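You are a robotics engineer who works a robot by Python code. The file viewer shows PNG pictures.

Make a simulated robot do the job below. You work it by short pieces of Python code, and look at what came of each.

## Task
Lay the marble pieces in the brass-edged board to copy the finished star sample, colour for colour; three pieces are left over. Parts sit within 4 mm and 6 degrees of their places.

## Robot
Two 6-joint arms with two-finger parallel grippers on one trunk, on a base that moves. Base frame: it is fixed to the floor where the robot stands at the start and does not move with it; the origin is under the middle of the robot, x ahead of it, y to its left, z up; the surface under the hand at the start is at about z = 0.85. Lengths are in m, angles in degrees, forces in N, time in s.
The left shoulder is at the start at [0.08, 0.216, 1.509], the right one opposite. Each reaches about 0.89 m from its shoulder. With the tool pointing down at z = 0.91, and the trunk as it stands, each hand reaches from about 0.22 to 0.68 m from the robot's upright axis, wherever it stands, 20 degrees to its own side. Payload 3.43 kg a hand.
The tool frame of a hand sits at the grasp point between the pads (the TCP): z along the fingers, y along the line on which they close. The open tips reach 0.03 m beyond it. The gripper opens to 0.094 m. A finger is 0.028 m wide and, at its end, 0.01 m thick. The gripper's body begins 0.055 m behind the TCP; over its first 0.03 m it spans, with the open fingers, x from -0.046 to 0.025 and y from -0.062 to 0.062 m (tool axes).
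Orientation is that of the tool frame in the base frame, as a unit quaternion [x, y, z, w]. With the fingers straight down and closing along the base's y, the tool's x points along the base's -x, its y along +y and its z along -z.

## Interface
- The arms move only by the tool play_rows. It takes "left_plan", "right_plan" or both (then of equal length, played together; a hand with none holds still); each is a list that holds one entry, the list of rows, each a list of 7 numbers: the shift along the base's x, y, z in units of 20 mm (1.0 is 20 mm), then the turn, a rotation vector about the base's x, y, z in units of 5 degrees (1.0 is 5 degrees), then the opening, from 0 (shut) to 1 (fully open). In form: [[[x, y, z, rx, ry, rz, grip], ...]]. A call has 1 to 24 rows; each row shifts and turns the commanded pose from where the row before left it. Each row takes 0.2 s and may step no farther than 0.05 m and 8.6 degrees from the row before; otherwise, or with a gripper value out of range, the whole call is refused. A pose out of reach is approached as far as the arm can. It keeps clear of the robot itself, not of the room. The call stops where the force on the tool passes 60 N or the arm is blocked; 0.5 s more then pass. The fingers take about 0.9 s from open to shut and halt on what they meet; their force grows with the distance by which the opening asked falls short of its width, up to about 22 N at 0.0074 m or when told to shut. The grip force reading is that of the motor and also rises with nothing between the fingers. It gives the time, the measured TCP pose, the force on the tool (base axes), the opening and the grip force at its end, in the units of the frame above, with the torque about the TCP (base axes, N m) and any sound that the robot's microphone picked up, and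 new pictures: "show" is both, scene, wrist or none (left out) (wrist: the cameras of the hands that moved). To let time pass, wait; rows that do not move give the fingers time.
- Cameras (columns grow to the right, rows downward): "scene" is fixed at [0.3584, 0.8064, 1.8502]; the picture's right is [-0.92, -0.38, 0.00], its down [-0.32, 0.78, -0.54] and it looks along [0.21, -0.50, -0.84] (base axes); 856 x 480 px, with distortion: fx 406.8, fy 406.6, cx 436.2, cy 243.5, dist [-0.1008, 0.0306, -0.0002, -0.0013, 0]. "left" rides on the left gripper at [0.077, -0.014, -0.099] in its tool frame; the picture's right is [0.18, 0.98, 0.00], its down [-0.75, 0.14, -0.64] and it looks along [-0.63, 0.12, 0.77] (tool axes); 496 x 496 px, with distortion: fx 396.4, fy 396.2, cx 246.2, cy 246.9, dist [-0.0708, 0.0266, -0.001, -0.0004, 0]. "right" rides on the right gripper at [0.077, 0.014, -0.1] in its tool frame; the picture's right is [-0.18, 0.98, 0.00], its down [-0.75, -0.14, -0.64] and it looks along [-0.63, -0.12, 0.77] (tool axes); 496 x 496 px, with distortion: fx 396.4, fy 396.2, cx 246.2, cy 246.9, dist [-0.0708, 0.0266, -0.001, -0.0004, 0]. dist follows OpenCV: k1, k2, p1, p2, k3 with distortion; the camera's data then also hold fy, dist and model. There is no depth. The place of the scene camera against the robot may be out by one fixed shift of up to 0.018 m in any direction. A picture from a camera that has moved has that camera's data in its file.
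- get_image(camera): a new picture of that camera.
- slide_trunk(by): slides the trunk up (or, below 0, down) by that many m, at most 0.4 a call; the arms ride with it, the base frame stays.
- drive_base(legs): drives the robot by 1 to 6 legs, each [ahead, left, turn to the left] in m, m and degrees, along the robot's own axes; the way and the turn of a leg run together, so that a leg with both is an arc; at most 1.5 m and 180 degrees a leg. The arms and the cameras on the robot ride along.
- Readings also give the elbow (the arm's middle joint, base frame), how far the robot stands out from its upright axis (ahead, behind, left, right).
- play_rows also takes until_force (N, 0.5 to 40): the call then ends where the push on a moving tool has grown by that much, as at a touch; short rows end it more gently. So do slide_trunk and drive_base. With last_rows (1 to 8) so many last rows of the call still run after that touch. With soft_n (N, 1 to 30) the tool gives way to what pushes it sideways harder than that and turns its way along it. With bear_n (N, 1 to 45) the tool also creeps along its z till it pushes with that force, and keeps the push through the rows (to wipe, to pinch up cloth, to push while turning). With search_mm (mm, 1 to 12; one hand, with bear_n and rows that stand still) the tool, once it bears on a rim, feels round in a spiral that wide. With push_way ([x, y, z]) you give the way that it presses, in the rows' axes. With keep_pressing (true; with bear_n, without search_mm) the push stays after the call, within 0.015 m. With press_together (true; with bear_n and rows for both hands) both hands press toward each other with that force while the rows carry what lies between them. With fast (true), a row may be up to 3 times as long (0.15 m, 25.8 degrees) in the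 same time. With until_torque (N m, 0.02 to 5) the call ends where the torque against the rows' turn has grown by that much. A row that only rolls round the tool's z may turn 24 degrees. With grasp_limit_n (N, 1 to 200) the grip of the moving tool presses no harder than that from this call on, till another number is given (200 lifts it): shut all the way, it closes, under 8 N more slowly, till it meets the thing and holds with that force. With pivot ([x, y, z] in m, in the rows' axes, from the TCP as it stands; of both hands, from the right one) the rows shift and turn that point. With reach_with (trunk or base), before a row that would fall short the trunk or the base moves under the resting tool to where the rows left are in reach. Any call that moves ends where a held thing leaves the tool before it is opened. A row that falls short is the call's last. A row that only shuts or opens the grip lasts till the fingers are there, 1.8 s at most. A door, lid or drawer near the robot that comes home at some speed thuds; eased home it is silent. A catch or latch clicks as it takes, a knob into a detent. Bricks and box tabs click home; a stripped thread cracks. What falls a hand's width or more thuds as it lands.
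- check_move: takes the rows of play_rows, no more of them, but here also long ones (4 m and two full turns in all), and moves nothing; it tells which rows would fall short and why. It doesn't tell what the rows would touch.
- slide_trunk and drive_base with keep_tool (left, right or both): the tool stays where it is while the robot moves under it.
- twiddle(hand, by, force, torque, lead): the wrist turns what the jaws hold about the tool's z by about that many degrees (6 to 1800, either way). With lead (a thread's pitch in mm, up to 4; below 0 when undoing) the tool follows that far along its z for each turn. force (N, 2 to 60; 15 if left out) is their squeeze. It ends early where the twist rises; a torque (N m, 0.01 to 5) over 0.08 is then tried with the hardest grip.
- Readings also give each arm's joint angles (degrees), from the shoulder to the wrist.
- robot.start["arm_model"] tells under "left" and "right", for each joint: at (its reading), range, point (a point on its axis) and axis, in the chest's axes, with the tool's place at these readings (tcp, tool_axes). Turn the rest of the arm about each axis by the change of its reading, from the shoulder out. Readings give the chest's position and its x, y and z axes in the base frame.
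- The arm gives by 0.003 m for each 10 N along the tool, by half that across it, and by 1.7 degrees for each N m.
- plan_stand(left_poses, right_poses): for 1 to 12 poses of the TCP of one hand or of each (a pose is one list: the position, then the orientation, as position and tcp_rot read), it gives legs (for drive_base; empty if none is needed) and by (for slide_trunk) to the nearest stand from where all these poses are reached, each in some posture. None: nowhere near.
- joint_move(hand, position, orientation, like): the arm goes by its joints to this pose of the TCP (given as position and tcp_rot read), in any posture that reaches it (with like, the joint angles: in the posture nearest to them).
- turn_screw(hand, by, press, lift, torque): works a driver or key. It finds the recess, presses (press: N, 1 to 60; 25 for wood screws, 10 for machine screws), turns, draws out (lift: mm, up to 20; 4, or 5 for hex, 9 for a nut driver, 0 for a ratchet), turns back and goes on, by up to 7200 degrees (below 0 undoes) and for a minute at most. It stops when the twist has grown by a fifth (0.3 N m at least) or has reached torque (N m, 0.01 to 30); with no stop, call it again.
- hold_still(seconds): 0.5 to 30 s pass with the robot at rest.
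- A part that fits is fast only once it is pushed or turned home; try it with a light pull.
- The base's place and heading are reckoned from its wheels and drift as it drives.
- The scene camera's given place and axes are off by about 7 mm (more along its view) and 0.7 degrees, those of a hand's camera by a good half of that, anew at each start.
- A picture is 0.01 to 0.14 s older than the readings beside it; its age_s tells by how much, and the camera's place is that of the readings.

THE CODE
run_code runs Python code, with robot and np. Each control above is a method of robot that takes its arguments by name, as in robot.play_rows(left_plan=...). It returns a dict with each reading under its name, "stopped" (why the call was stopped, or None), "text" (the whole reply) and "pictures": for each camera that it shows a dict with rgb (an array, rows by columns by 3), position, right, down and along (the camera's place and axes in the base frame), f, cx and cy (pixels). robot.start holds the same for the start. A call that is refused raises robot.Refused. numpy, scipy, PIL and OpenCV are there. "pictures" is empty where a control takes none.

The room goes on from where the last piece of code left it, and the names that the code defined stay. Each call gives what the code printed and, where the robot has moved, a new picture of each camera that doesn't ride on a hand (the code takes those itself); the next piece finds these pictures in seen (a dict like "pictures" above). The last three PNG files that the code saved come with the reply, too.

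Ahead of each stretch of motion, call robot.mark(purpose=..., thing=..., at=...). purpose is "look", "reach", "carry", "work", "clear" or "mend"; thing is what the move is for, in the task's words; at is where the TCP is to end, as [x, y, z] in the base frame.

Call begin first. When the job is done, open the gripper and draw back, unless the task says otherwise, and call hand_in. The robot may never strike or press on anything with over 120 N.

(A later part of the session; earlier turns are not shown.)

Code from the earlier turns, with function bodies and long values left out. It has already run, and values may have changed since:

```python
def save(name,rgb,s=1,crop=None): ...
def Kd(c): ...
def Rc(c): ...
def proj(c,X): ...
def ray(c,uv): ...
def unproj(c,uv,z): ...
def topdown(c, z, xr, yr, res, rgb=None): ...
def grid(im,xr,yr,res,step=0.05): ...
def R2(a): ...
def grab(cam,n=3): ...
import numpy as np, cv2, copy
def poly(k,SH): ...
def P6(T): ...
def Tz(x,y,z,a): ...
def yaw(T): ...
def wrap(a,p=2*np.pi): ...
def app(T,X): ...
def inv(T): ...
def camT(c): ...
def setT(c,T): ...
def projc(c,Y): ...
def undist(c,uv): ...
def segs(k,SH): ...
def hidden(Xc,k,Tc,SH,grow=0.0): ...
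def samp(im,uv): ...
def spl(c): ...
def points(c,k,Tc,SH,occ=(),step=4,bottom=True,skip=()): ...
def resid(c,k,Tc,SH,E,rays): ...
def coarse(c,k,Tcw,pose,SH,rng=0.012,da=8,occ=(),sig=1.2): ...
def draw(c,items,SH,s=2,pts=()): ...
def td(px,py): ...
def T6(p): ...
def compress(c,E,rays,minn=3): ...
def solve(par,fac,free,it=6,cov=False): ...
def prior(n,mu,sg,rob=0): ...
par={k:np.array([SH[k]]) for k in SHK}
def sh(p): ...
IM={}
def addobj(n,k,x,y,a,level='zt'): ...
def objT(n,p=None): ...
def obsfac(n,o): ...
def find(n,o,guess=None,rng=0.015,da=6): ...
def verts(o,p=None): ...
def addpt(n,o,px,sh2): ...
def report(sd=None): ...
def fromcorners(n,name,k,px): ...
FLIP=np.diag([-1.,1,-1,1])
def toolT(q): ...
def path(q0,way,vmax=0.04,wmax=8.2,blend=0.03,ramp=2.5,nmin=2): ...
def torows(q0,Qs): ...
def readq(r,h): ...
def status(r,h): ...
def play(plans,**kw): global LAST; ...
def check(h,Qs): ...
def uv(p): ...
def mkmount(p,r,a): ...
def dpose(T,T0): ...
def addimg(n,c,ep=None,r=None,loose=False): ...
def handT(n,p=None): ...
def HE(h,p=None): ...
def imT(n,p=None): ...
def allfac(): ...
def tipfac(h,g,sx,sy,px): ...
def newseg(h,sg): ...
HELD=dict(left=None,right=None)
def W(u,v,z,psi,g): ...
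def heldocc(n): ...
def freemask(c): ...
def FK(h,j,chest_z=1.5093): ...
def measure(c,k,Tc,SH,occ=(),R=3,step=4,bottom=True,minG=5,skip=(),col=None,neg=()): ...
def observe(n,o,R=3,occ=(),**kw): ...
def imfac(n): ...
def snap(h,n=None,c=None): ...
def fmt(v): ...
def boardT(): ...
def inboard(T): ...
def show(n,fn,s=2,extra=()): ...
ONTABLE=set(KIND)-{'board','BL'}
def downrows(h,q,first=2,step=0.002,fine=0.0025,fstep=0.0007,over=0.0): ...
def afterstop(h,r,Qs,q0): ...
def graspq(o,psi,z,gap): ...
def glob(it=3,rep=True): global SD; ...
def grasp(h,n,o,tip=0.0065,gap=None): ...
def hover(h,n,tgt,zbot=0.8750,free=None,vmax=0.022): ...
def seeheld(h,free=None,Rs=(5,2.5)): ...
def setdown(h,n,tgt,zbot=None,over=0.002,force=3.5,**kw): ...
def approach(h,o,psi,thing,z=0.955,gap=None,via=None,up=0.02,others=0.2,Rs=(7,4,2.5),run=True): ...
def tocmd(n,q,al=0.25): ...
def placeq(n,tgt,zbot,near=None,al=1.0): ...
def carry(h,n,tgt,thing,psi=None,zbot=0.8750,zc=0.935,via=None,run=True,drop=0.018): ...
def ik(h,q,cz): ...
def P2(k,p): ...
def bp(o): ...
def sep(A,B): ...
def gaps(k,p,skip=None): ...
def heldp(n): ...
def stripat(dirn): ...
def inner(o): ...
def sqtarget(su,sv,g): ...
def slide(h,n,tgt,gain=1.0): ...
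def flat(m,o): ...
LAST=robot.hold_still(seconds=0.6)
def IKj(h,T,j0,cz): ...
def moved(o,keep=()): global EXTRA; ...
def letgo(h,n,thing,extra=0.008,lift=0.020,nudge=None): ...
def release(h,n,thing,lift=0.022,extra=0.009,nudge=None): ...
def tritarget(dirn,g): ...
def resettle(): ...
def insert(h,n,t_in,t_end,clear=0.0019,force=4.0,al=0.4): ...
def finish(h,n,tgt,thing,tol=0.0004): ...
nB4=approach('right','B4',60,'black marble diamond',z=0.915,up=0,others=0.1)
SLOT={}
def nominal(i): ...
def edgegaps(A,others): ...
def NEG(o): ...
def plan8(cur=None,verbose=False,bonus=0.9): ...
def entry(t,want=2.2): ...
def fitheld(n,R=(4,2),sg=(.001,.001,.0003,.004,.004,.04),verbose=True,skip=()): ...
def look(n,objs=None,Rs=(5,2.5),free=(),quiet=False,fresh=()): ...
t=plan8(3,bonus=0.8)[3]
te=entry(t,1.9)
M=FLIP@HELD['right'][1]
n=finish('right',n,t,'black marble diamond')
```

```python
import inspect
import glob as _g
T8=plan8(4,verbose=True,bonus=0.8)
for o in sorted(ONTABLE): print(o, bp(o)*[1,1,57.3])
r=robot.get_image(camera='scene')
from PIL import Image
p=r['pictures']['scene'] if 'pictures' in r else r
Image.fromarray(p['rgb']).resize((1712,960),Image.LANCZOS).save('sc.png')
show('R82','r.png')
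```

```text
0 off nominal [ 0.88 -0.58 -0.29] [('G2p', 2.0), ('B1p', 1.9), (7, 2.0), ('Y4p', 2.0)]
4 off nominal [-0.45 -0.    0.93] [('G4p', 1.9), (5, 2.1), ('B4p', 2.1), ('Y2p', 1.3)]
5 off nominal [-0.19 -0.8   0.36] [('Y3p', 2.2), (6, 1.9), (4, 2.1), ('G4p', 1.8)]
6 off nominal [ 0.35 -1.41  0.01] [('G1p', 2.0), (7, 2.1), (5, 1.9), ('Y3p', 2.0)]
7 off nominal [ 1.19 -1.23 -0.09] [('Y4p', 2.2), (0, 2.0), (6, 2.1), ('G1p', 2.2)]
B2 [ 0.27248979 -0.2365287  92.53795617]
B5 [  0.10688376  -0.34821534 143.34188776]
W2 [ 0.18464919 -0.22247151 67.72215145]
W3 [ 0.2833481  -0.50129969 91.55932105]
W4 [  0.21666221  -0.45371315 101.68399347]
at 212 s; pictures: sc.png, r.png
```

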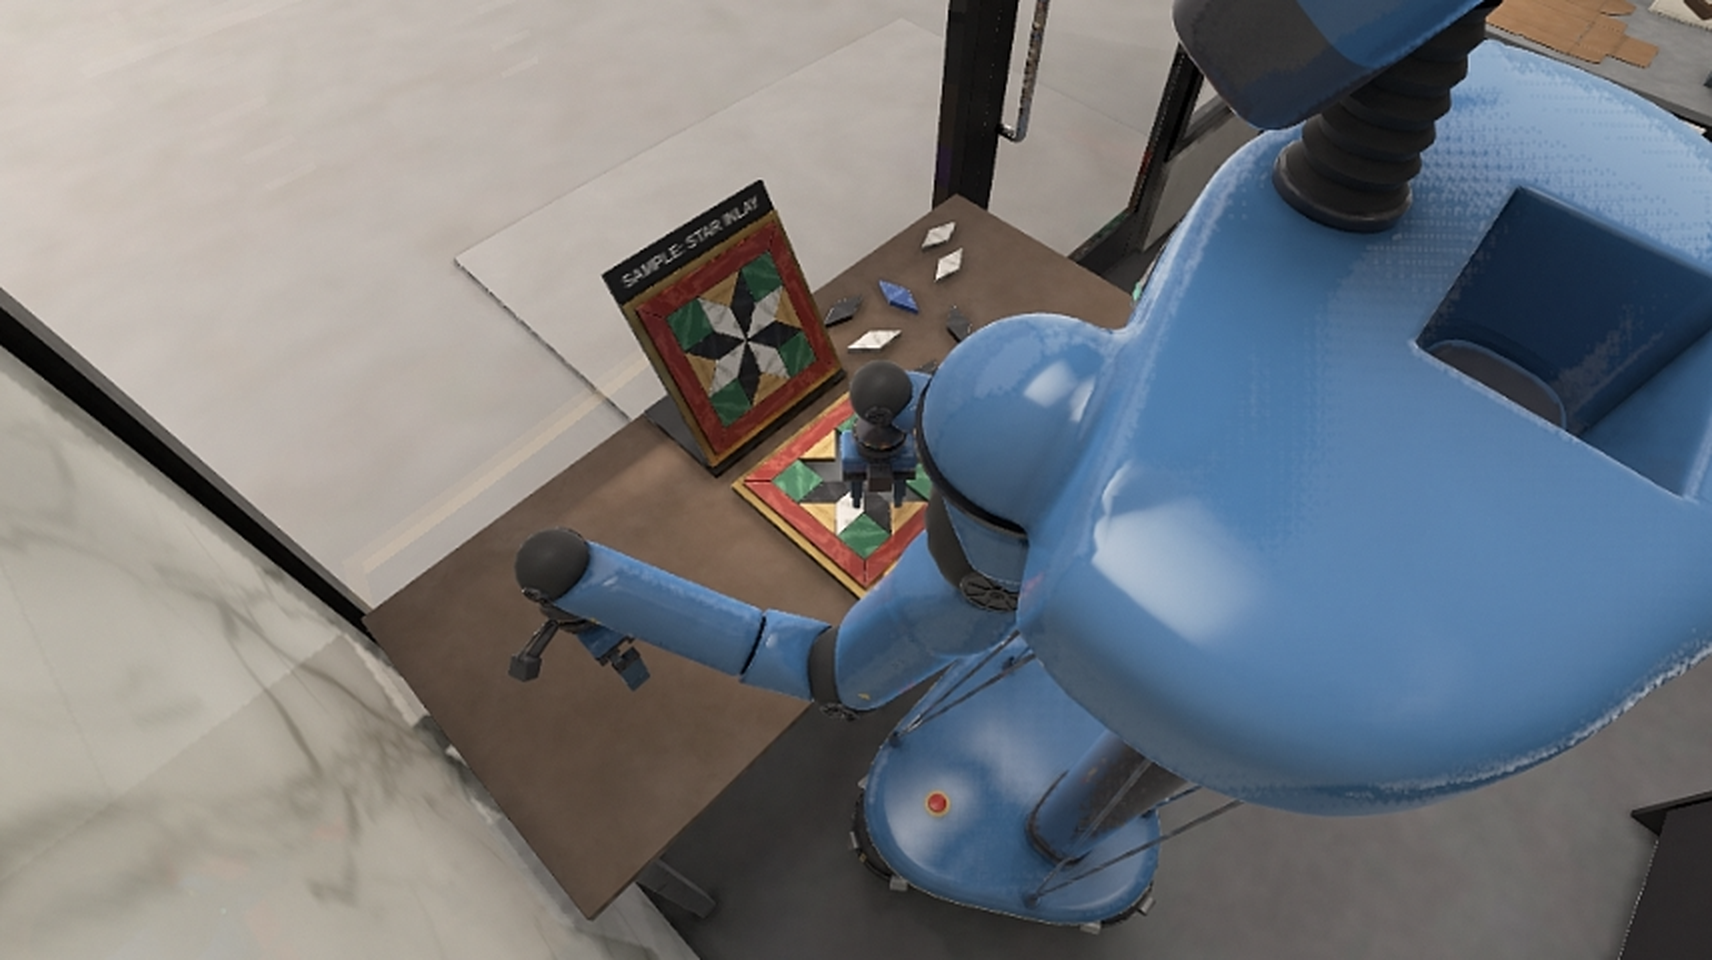

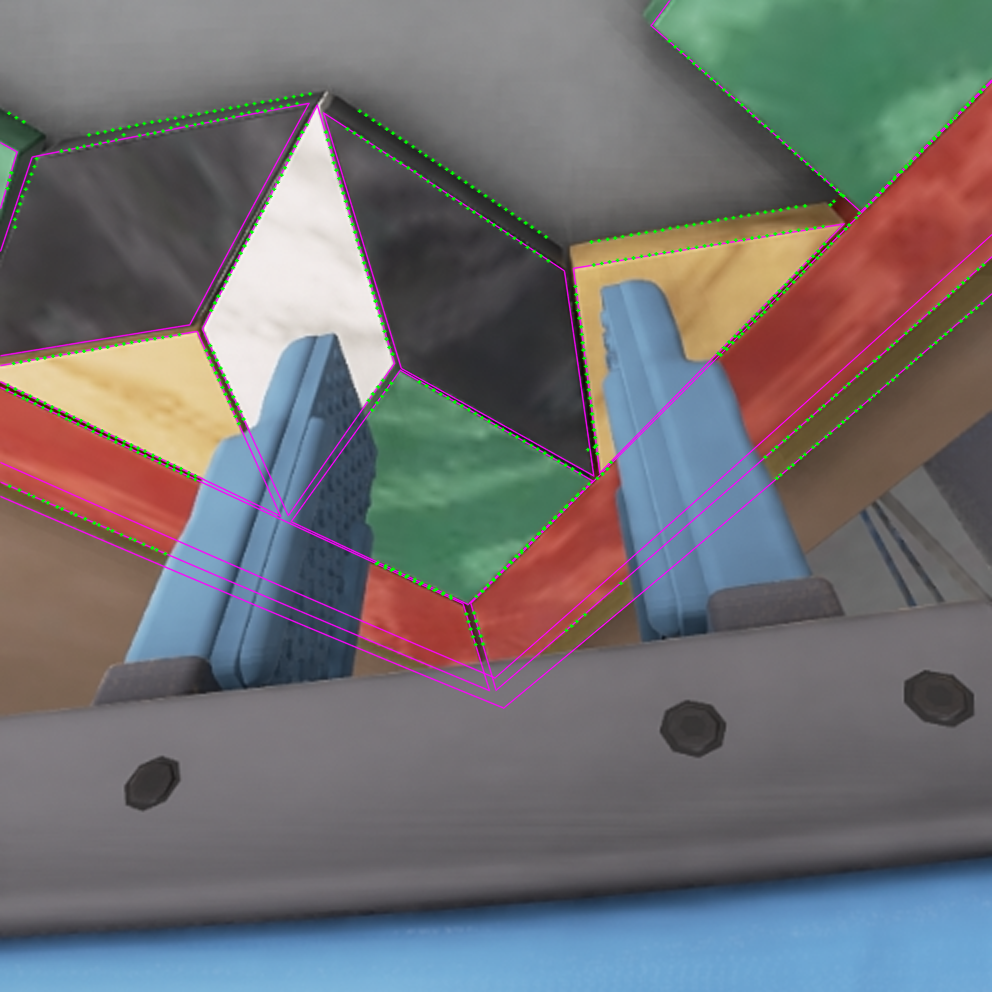

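```python
import re
src={f:open(f).read() for f in sorted(_g.glob('lib*.py'))}
def findsrc(name):
    for f in sorted(src,reverse=True):
        m=re.search(r'^def %s\(.*?(?=^\S)'%name,src[f]+'\n#',re.S|re.M)
        if m: return '#'+f+'\n'+m.group(0)
for k in ['path','torows','play','check','snap','toolT','imfac','status','nominal','inboard','uv']:
    print(findsrc(k))
```

```text
#lib3.py
#lib3.py
#lib3.py
#lib3.py
#lib4.py
#lib3.py
#lib4.py
#lib3.py
#lib7.py
#lib5.py
None
at 212 s; pictures: none, as the robot has not moved
```

```python
resettle()
nX=approach('right','W2',90,'white marble diamond',z=0.915,up=0,others=0.12,via=[W(0.09,-0.215,0.925,100,0.053)])
show(nX,'r.png'); print(bp('W2')*[1,1,57.3])
```

```text
left steady offset ([-1.98, -0.73, 0.06], [0.01, -0.02, -0.12])
right steady offset ([-2.49, -0.79, 0.46], [-0.1, -0.03, -0.07])
12 rows; psi 90.2; every row is in reach
right t 215.0 cmd [ 0.6871 -0.0839  0.915 ] psi 89.3 read-cmd [-1.7  0.7  1. ] 0.00 tilt [0. 0.] F [0.5, 0.3, -0.5] gap 0.0524 gf 0.0 j [1.3, 26.4, 0.0, 75.5, 0.0, -101.8, -90.6] chest z 1.4002 
  >> right joints allow a turn about the tool's z of: [260.0, -80.0]
R83 off ([-3.01, 0.55, 0.23], [-0.05, -0.06, -0.02]) sd [0.1, 0.1, 0.14]
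  rms {'W2': 0.1, 'B2': 0.36}
[ 0.184686   -0.22248788 67.60076653]
at 215 s; pictures: scene, r.png
```

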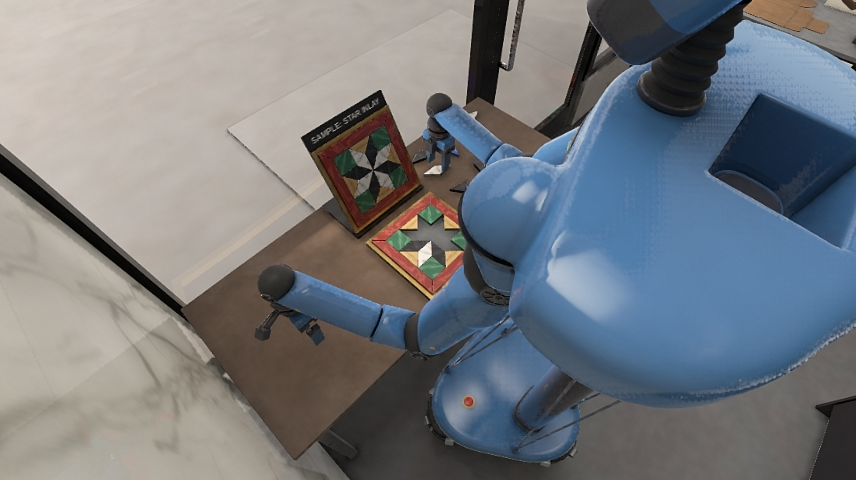

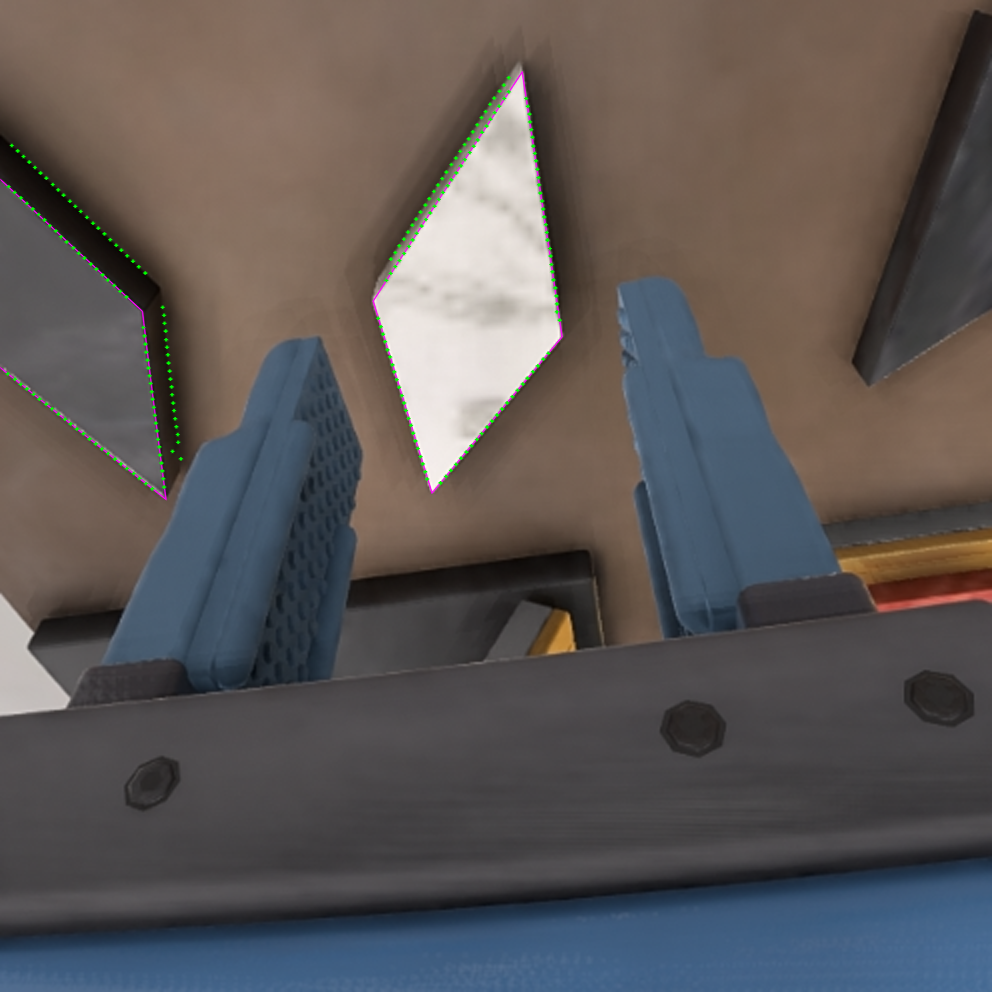

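```python
t=plan8(4,bonus=0.8)[4]; te=entry(t,2.0); print((te-t)*1000)
n=grasp('right',nX,'W2',tip=0.0075); assert abs(LAST['right_finger_gap']-0.0371)<0.0012
n=carry('right',n,te,'white marble diamond',psi=45,zc=0.925,via=[W(0.09,-0.20,0.925,75,0)]); print(gaps('D',heldp(n))); show(n,'r.png')
```

```text
[ 0.73138367 -0.07829836  0.        ]
right t 217.0 cmd [ 0.6897 -0.0835  0.8867] psi 89.2 read-cmd [-0.8  1.4 -0.7] 0.06 tilt [0. 0.] F [0.5, 0.1, 0.0] gap 0.0372 gf 21.6 j [1.1, 26.7, 0.0, 69.8, 0.0, -96.5, -90.4] chest z 1.4002 
  >> right joints allow a turn about the tool's z of: [260.0, -80.0]
R84 off ([-2.06, 0.47, -0.4], [-0.03, -0.02, 0.01]) sd [0.2, 0.14, 0.23]
  rms {'B2': 0.34}
held W2 moved ([0.27, -0.19, 0.16], [0.0, -0.02, -0.01]) size +0.15 edges [0 1 2 3] rms 0.07 | pos [ -0.88  -0.11 -25.09] tilt [-0.04 -0.02] yaw -22.58
14 rows; psi 46.0; every row is in reach
right t 220.3 cmd [0.5545 0.1935 0.9111] psi 45.0 read-cmd [-0.6 -0.9  0.8] -0.26 tilt [-0.07 -0.25] F [0.5, -0.3, -0.8] gap 0.0372 gf 22.2 j [-34.3, 0.5, 0.0, 110.5, -0.2, -111.2, -10.6] chest z 1.4002 
  >> right joints allow a turn about the tool's z of: [180.0, -160.0]
held W2 moved ([0.26, -0.17, 0.17], [-0.03, -0.01, -0.02]) size +0.23 edges [0 1 2 3] rms 0.05 | pos [ -0.88  -0.08 -25.08] tilt [-0.02 -0.  ] yaw -22.59
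R85 off ([-1.76, -1.32, 0.97], [-0.22, 0.11, -0.26]) sd [0.06, 0.1, 0.06]
  rms {'board': 0.03, 'Rcp': 0.05, 'Rbp': 0.12, 'Rap': 0.37, 'Rdp': 0.1, 'G3p': 0.14, 'G4p': 0.17, 'G1p': 0.09, 'Y3p': 0.18, 'Y2p': 0.33, 'W1p': 0.03, 'B1p': 0.1, 'B4p': 0.06}
  shifted {'Rdp': [-0.03, 0.41], 'G4p': [0.13, -0.3], 'Y3p': [-0.61, 0.17], 'Y2p': [0.13, -0.63], 'B1p': [-0.43, 0.55]}
held at [-45.84 -19.8   23.14] underside 0.8755 tilt [0.09 0.2 ] tips 0.8821
{'Rap': 3.47, 'G4p': 2.04, 'Y2p': 2.17, 'W1p': 2.26, 'B1p': 3.3, 'B4p': 2.69}
at 220 s; pictures: scene, r.png
```

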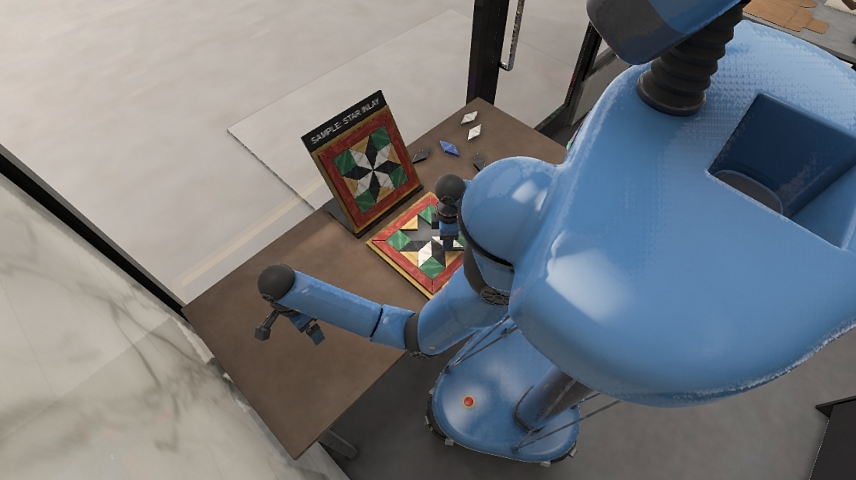

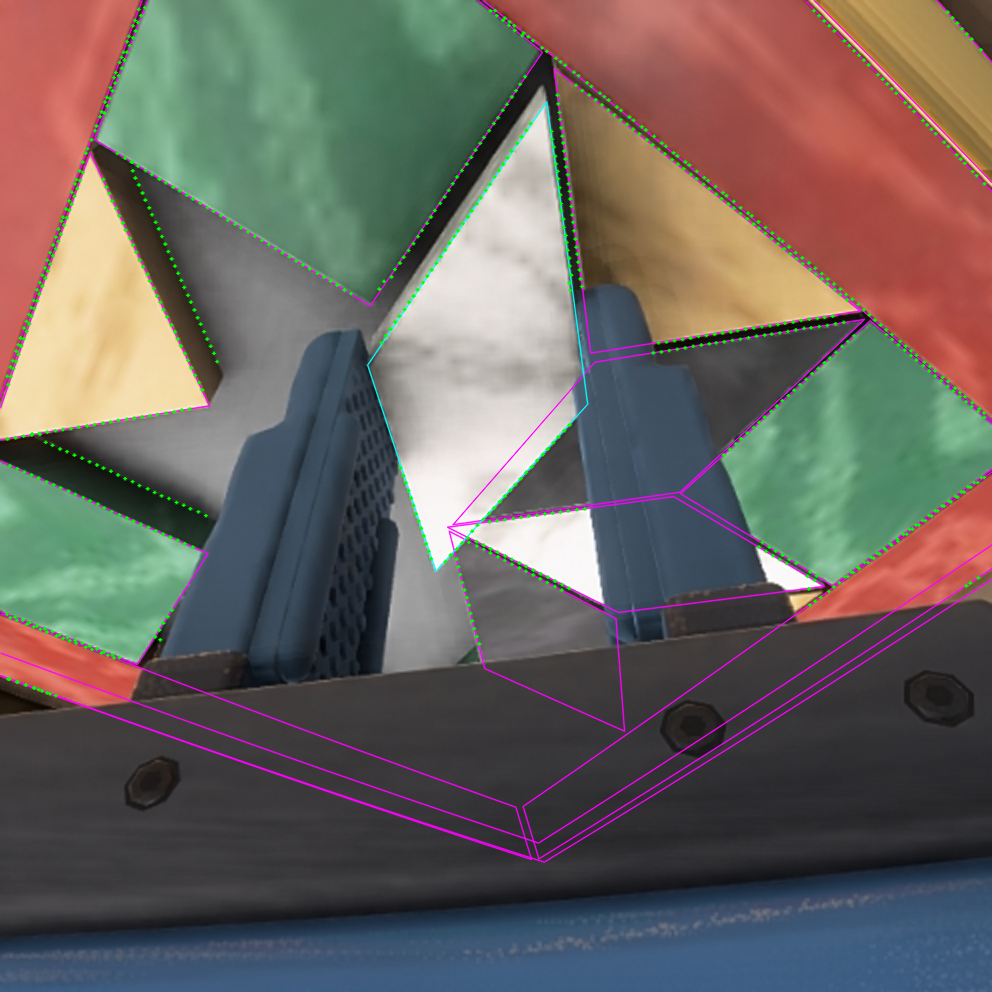

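```python
t=plan8(4,bonus=0.8,verbose=True)[4]; te=entry(t,1.9)
n=insert('right',n,te,t,al=0.45,force=3.5); show(n,'r0.png')
if IM[n]['ok']:
    n=finish('right',n,t,'white marble diamond'); SLOT[4]='W2p'; print((bp('W2p')-nominal(4))*[1000,1000,57.3]); show(n,'r.png')
```

```text
0 off nominal [ 0.36 -0.56 -0.47] [('G2p', 1.9), ('B1p', 2.2), (7, 2.0), ('Y4p', 2.3)]
4 off nominal [-0.19  0.    1.2 ] [('G4p', 1.9), (5, 1.6), ('B4p', 2.1), ('Y2p', 1.0)]
5 off nominal [-0.06 -0.41  0.14] [('Y3p', 1.9), (6, 1.8), (4, 1.6), ('G4p', 1.8)]
6 off nominal [ 0.42 -1.66 -0.18] [('G1p', 1.9), (7, 2.2), (5, 1.8), ('Y3p', 2.2)]
7 off nominal [ 1.13 -1.19 -0.1 ] [('Y4p', 2.2), (0, 2.0), (6, 2.2), ('G1p', 2.1)]
step mm (u,v,z) [-0.24  0.07] -2.55 deg 0.56 underside to 0.8664
right t 222.5 cmd [0.5539 0.194  0.9022] psi 45.6 read-cmd [-1.4  0.1  0.9] -0.35 tilt [-0.31 -0.18] F [0.2, -0.4, 0.0] gap 0.0372 gf 21.9 j [-34.7, 0.1, 0.0, 109.3, -0.2, -109.6, -10.8] chest z 1.4002 
  >> right joints allow a turn about the tool's z of: [180.0, -160.0]
held W2 moved ([0.63, -0.3, 0.14], [0.13, -0.04, 0.17]) size -0.03 edges [0 1 2 3] rms 0.16 | pos [ -0.6   -0.34 -25.11] tilt [-0.1  -0.14] yaw -22.40
R86 off ([-2.23, 0.09, 0.3], [-0.23, 0.15, -0.26]) sd [0.06, 0.1, 0.06]
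  rms {'board': 0.04, 'Rcp': 0.04, 'Rbp': 0.06, 'Rap': 0.42, 'Rdp': 0.0, 'G3p': 0.06, 'G4p': 0.12, 'G1p': 0.11, 'Y3p': 0.16, 'Y2p': 0.05, 'W1p': 0.02, 'B1p': 0.07, 'B4p': 0.09}
held at [-47.25 -18.42  23.9 ] underside 0.8660 tilt [0.11 0.05] tips 0.8725
gaps {'Rap': 2.29, 'G4p': 2.93, 'Y2p': 0.4, 'W1p': 1.72, 'B1p': 2.87, 'B4p': 1.14}
nudge [ 0.12 -1.02] 0
right t 224.4 cmd [0.5536 0.193  0.9222] psi 45.6 read-cmd [-1.7 -0.5 -0.3] -0.35 tilt [-0.2  -0.16] F [0.2, 0.1, 0.2] gap 0.0454 gf 0.0 j [-34.5, 0.7, 0.0, 112.2, -0.2, -113.1, -11.0] chest z 1.4002 
  >> right joints allow a turn about the tool's z of: [180.0, -160.0]
R87 off ([-2.6, -0.09, -0.04], [-0.24, 0.09, -0.23]) sd [0.07, 0.1, 0.07]
  rms {'board': 0.43, 'Rcp': 0.04, 'Rbp': 0.11, 'Rap': 0.27, 'Rdp': 0.01, 'G3p': 0.05, 'G4p': 0.15, 'G1p': 0.11, 'Y3p': 0.18, 'Y2p': 0.12, 'W1p': 0.03, 'B1p': 0.02, 'B4p': 0.12, 'W2p': 0.23, 'G2p': 0.09}
  shifted {'Y2p': [-0.24, 0.33]}
W2p at [-47.3  -19.58  23.6 ] gaps {'Rap': 2.15, 'G4p': 2.07, 'Y2p': 1.5, 'W1p': 2.65, 'B1p': 2.93, 'B4p': 2.35}
free fit W2p ([-0.16, -0.01, 0.47], [-0.82, -0.03, -0.01]) edges [0 1 2 3 6]
[  -0.35874284   -0.1362154  -178.91441287]
at 224 s; pictures: scene, r0.png, r.png
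```

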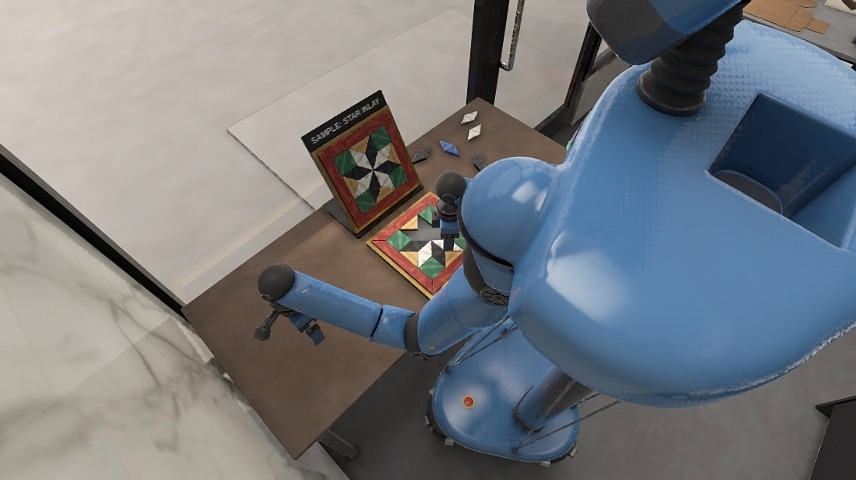

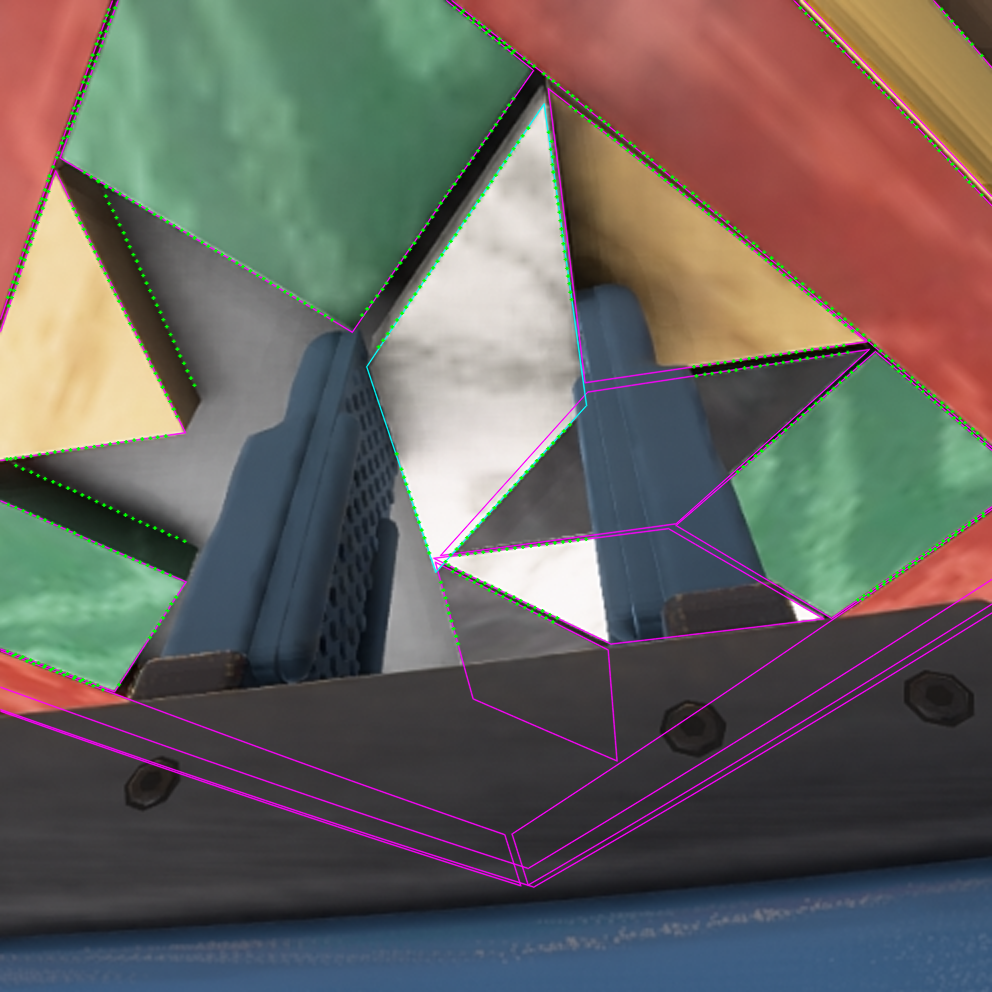

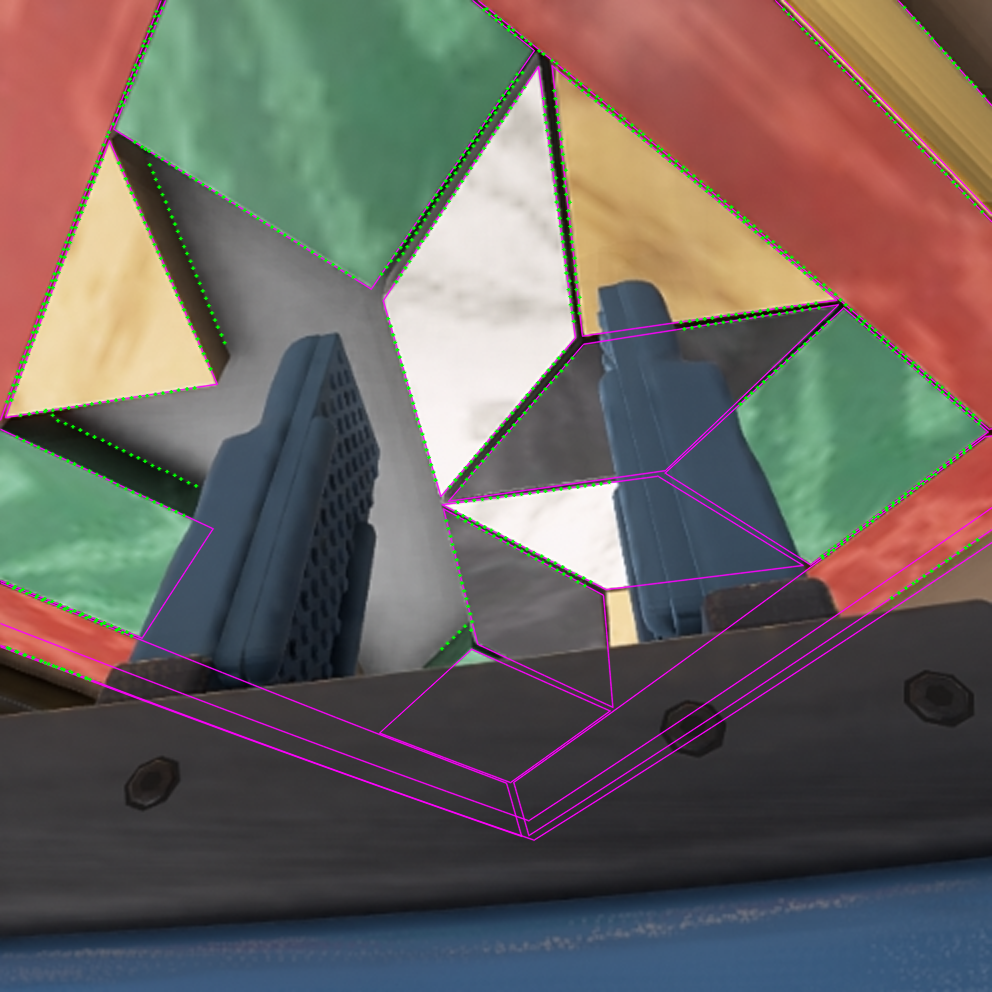

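```python
resettle()
nX=approach('right','B2',70,'black marble diamond',z=0.915,up=0,others=0.12,via=[W(0.12,-0.235,0.925,68,0.053)])
show(nX,'r.png'); print(bp('B2')*[1,1,57.3])
```

```text
left steady offset ([-1.98, -0.73, 0.06], [0.01, -0.02, -0.12])
right steady offset ([-2.51, -0.63, 0.43], [-0.14, 0.03, -0.08])
13 rows; psi 70.0; every row is in reach
right t 227.6 cmd [ 0.7628 -0.1305  0.915 ] psi 69.1 read-cmd [-1.   1.7 -0.5] -0.10 tilt [-0.1  -0.05] F [0.3, -0.2, 0.1] gap 0.053 gf 0.1 j [2.5, 46.0, 0.0, 40.8, -0.1, -86.8, -71.5] chest z 1.4002 
  >> right joints allow a turn about the tool's z of: [240.0, -100.0]
R88 off ([-2.99, 0.28, -0.57], [-0.12, 0.08, -0.12]) sd [0.1, 0.11, 0.21]
  rms {'B2': 0.31}
[ 0.27244476 -0.23638286 92.50590114]
at 228 s; pictures: scene, r.png
```

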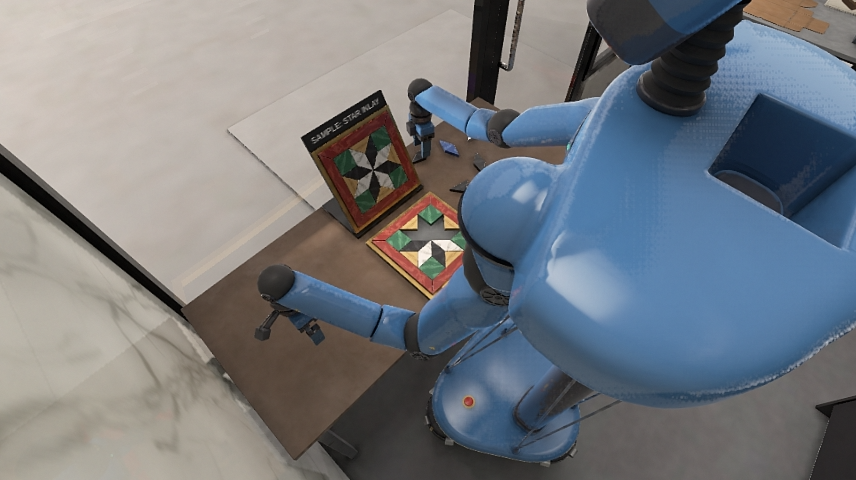

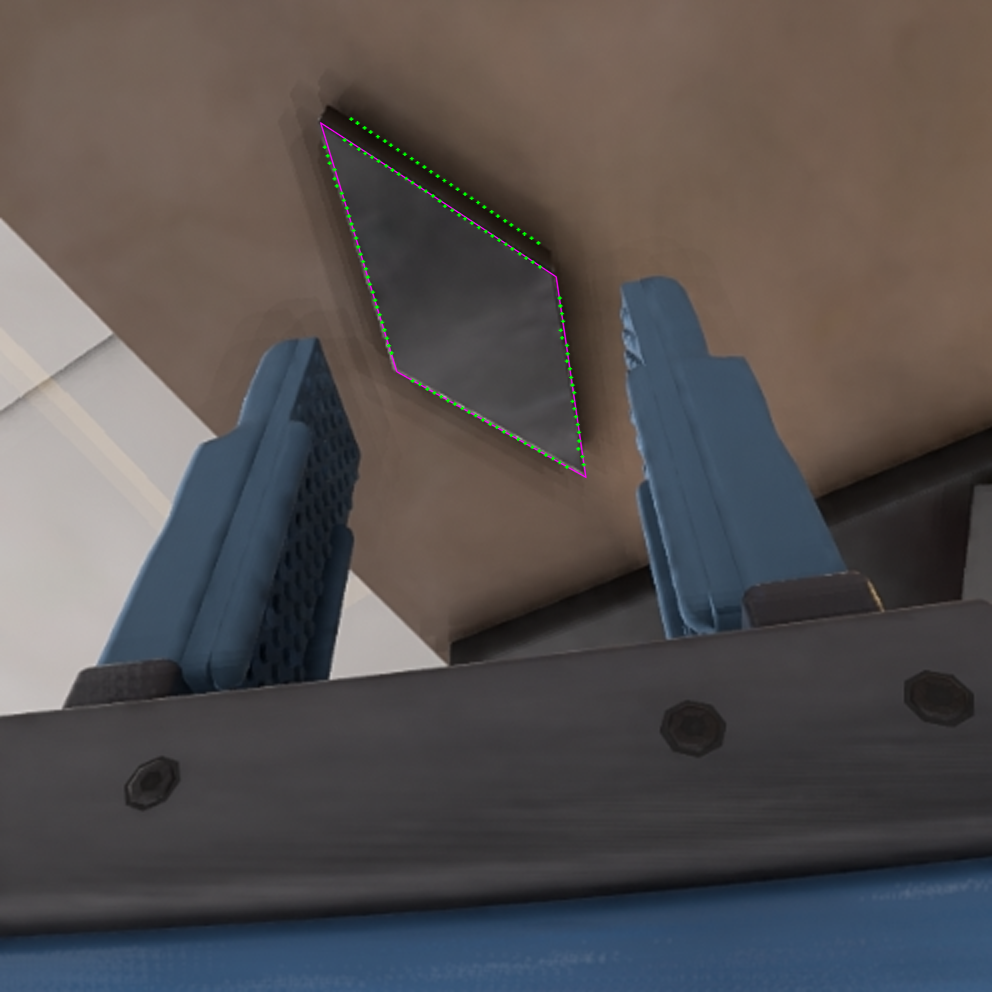

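```python
t=plan8(5,bonus=0.8,verbose=True)[5]; te=entry(t,1.9); print((te-t)*1000)
n=grasp('right',nX,'B2',tip=0.0075); assert abs(LAST['right_finger_gap']-0.0371)<0.0012
show(n,'r0.png')
n=carry('right',n,te,'black marble diamond',psi=45,zc=0.925,via=[W(0.12,-0.235,0.925,65,0)]); print(gaps('D',heldp(n))); show(n,'r.png')
```

```text
0 off nominal [ 0.41 -0.59 -0.36] [('G2p', 1.9), ('B1p', 2.3), (7, 1.9), ('Y4p', 2.3)]
5 off nominal [-0.53 -0.85  0.55] [('Y3p', 1.8), (6, 2.1), ('W2p', 1.7), ('G4p', 1.2)]
6 off nominal [ 0.22 -1.57  0.17] [('G1p', 2.2), (7, 2.2), (5, 2.1), ('Y3p', 2.3)]
7 off nominal [ 0.99 -1.18  0.06] [('Y4p', 2.2), (0, 1.9), (6, 2.2), ('G1p', 2.1)]
[0.58339164 0.53767946 0.        ]
right t 229.9 cmd [ 0.7654 -0.13    0.8869] psi 69.1 read-cmd [-1.6  0.8  0.4] -0.35 tilt [-0.21 -0.09] F [0.1, 0.0, 0.0] gap 0.0371 gf 22.0 j [2.4, 50.1, 0.0, 27.7, -0.1, -77.9, -71.4] chest z 1.4002 
  >> right joints allow a turn about the tool's z of: [240.0, -100.0]
held B2 moved ([0.9, -0.74, 0.02], [0.11, 0.34, 0.12]) size -0.49 edges [1 2 3] rms 0.09 | pos [  0.23  -0.13 -26.19] tilt [0.19 0.08] yaw 22.73
15 rows; psi 45.5; every row is in reach
right t 233.2 cmd [0.5682 0.1568 0.9122] psi 44.6 read-cmd [-1.1  0.4  0.8] -0.12 tilt [-0.11 -0.02] F [0.3, 0.2, -0.5] gap 0.0371 gf 22.1 j [-28.2, 1.6, 0.0, 109.3, 0.1, -111.1, -16.4] chest z 1.4002 
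  >> right joints allow a turn about the tool's z of: [180.0, -150.0]
held B2 moved ([0.82, -0.83, 0.08], [0.09, 0.33, 0.08]) size -0.35 edges [1 2 3] rms 0.10 | pos [  0.18  -0.25 -26.13] tilt [0.18 0.09] yaw 22.69
R90 off ([-2.35, 0.03, -0.09], [-0.03, 0.15, -0.07]) sd [0.09, 0.07, 0.07]
  rms {'board': 0.74, 'Rcp': 0.09, 'Rbp': 0.11, 'Rap': 0.1, 'Rdp': 0.32, 'G3p': 0.02, 'G4p': 0.3, 'G1p': 0.31, 'Y3p': 0.02, 'Y2p': 0.25, 'Y1p': 0.03, 'W1p': 0.04, 'B4p': 0.03, 'W2p': 0.12}
  shifted {'Y2p': [-0.03, 0.34]}
held at [-19.43 -46.7   68.14] underside 0.8745 tilt [0.27 0.18] tips 0.8821
{'Rdp': 3.48, 'G4p': 1.67, 'Y3p': 1.95, 'W1p': 2.82, 'B1p': 1.78, 'B4p': 3.71, 'W2p': 1.36}
at 233 s; pictures: scene, r0.png, r.png
```

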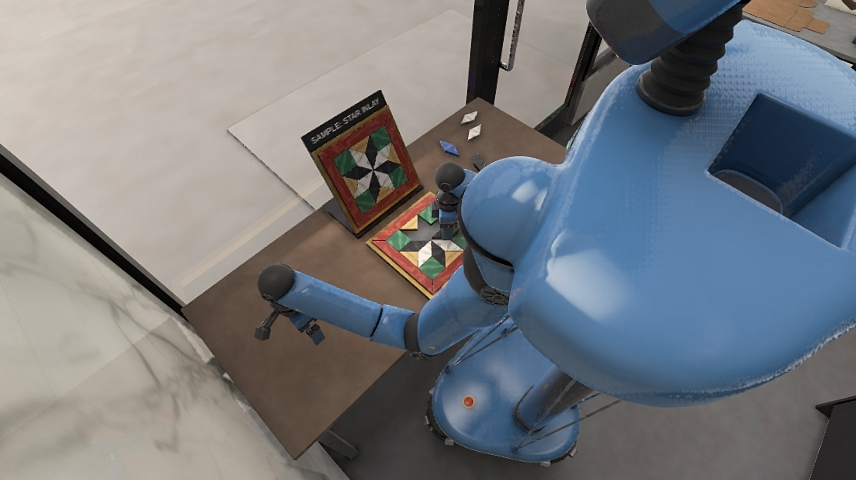

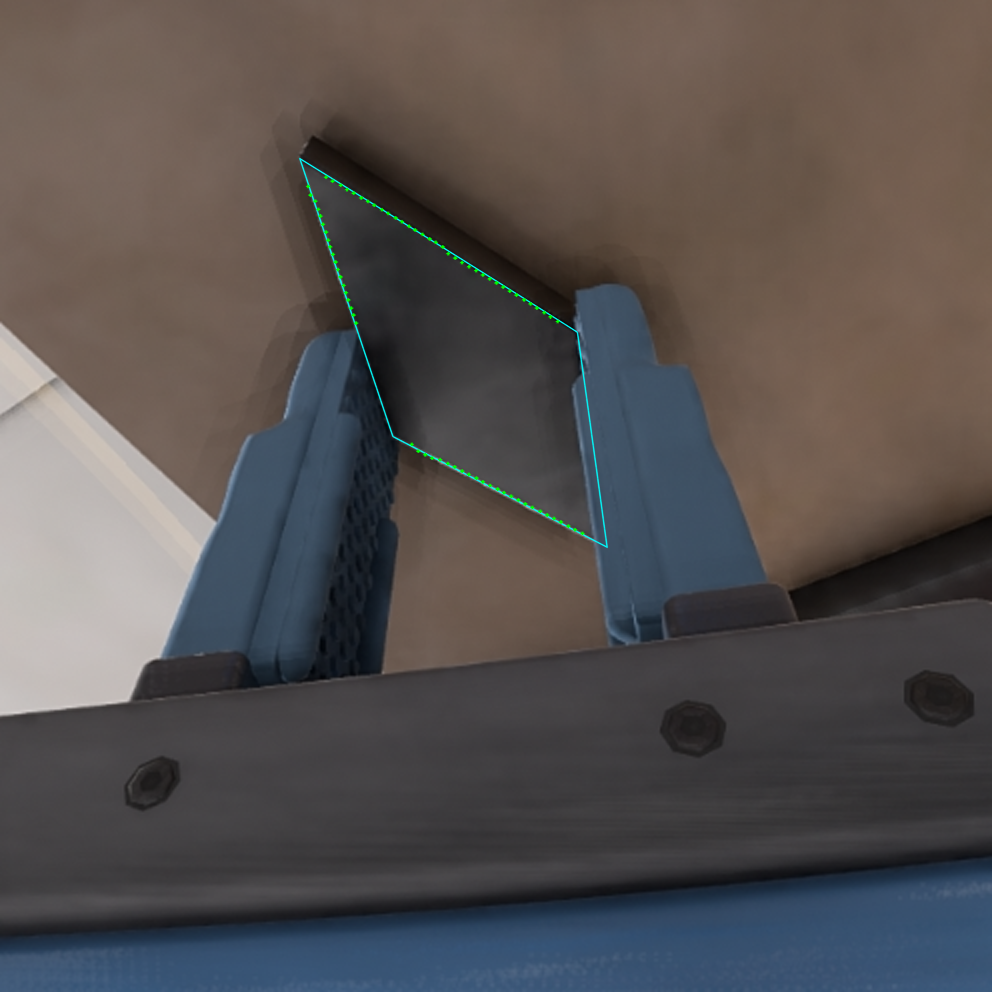

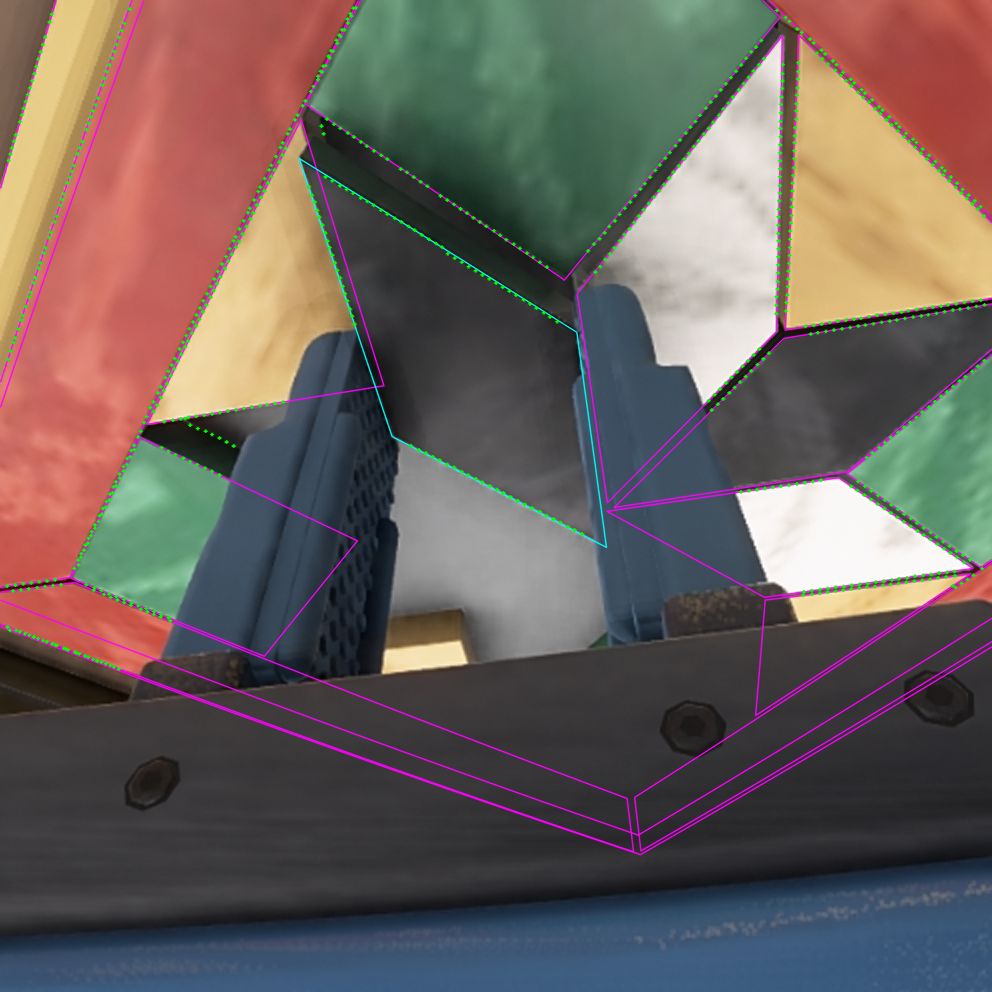

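```python
t=plan8(5,bonus=0.8,verbose=True)[5]; te=entry(t,1.9)
nh=n; Th_hover=HELD['right']
n=insert('right',n,te,t,al=0.45,force=3.5); show(n,'r0.png')
print(IM[n]['ok'], (t-heldp(n))[:2]*1000)
if IM[n]['ok'] and np.linalg.norm((t-heldp(n))[:2])<0.0016:
    n=finish('right',n,t,'black marble diamond'); SLOT[5]='B2p'; print((bp('B2p')-nominal(5))*[1000,1000,57.3]); show(n,'r.png')
```

```text
0 off nominal [ 0.41 -0.58 -0.39] [('G2p', 1.9), ('B1p', 2.3), (7, 1.9), ('Y4p', 2.3)]
5 off nominal [-0.43 -0.71  0.41] [('Y3p', 1.8), (6, 2.1), ('W2p', 1.7), ('G4p', 1.2)]
6 off nominal [ 0.37 -1.62  0.05] [('G1p', 2.2), (7, 2.2), (5, 2.1), ('Y3p', 2.2)]
7 off nominal [ 1.07 -1.18 -0.05] [('Y4p', 2.2), (0, 1.9), (6, 2.2), ('G1p', 2.0)]
step mm (u,v,z) [ 0.08 -0.28] -1.84 deg -0.23 underside to 0.8654
right t 235.2 cmd [0.5675 0.1565 0.9027] psi 44.3 read-cmd [-1.   0.1  0.1] 0.11 tilt [-0.11 -0.02] F [0.3, 0.4, -1.0] gap 0.0371 gf 22.3 j [-28.2, 1.3, 0.0, 108.1, 0.0, -109.7, -16.4] chest z 1.4002 
  >> right joints allow a turn about the tool's z of: [180.0, -150.0]
held B2 moved ([0.39, -1.03, 0.03], [0.06, 0.31, 0.04]) size -0.37 edges [1 2 3] rms 0.13 | pos [ -0.14  -0.59 -26.18] tilt [0.15 0.12] yaw 22.65
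R91 off ([-1.89, 0.67, 1.06], [-0.06, 0.19, 0.17]) sd [0.09, 0.07, 0.07]
  rms {'board': 0.1, 'Rcp': 0.07, 'Rap': 0.07, 'Rdp': 0.34, 'G3p': 0.03, 'G4p': 0.33, 'G1p': 0.07, 'Y3p': 0.05, 'Y2p': 0.24, 'W1p': 0.02, 'B4p': 0.05, 'W2p': 0.09}
held at [-19.74 -47.01  68.1 ] underside 0.8662 tilt [0.28 0.23] tips 0.8738
gaps {'Rdp': 3.21, 'G4p': 1.27, 'Y3p': 2.05, 'W1p': 3.42, 'B1p': 2.07, 'B4p': 4.07, 'W2p': 1.42}
True [-0.13074427 -0.64174834]
nudge [-0.13 -0.64] -1.07
right t 237.0 cmd [0.5671 0.1559 0.9217] psi 44.3 read-cmd [-1.1 -0.6  0.2] -0.25 tilt [-0.13  0.09] F [-0.2, 0.4, 0.0] gap 0.0448 gf 0.0 j [-28.0, 1.8, 0.0, 110.9, 0.0, -113.0, -16.1] chest z 1.4002 
  >> right joints allow a turn about the tool's z of: [180.0, -150.0]
R92 off ([-2.21, -0.08, 0.81], [-0.07, 0.17, -0.26]) sd [0.09, 0.08, 0.07]
  rms {'board': 1.21, 'Rcp': 0.05, 'Rbp': 0.12, 'Rap': 0.02, 'Rdp': 0.23, 'G3p': 0.02, 'G4p': 0.38, 'G1p': 0.11, 'Y4p': 0.32, 'Y3p': 0.09, 'Y2p': 0.2, 'Y1p': 0.02, 'W1p': 0.06, 'B1p': 0.1, 'B4p': 0.05, 'W2p': 0.29, 'B2p': 0.38}
  shifted {'B1p': [0.24, -0.27], 'B2p': [0.37, 0.01]}
B2p at [-19.51 -47.65  68.18] gaps {'Rdp': 2.51, 'G4p': 1.51, 'Y3p': 1.44, 'W1p': 3.72, 'B1p': 2.56, 'B4p': 4.82, 'W2p': 1.9}
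free fit B2p ([0.14, -0.36, -0.64], [0.93, 1.13, -0.82]) edges [1 3]
[  -0.06088364   -0.70483999 -179.33060697]
at 237 s; pictures: scene, r0.png, r.png
```

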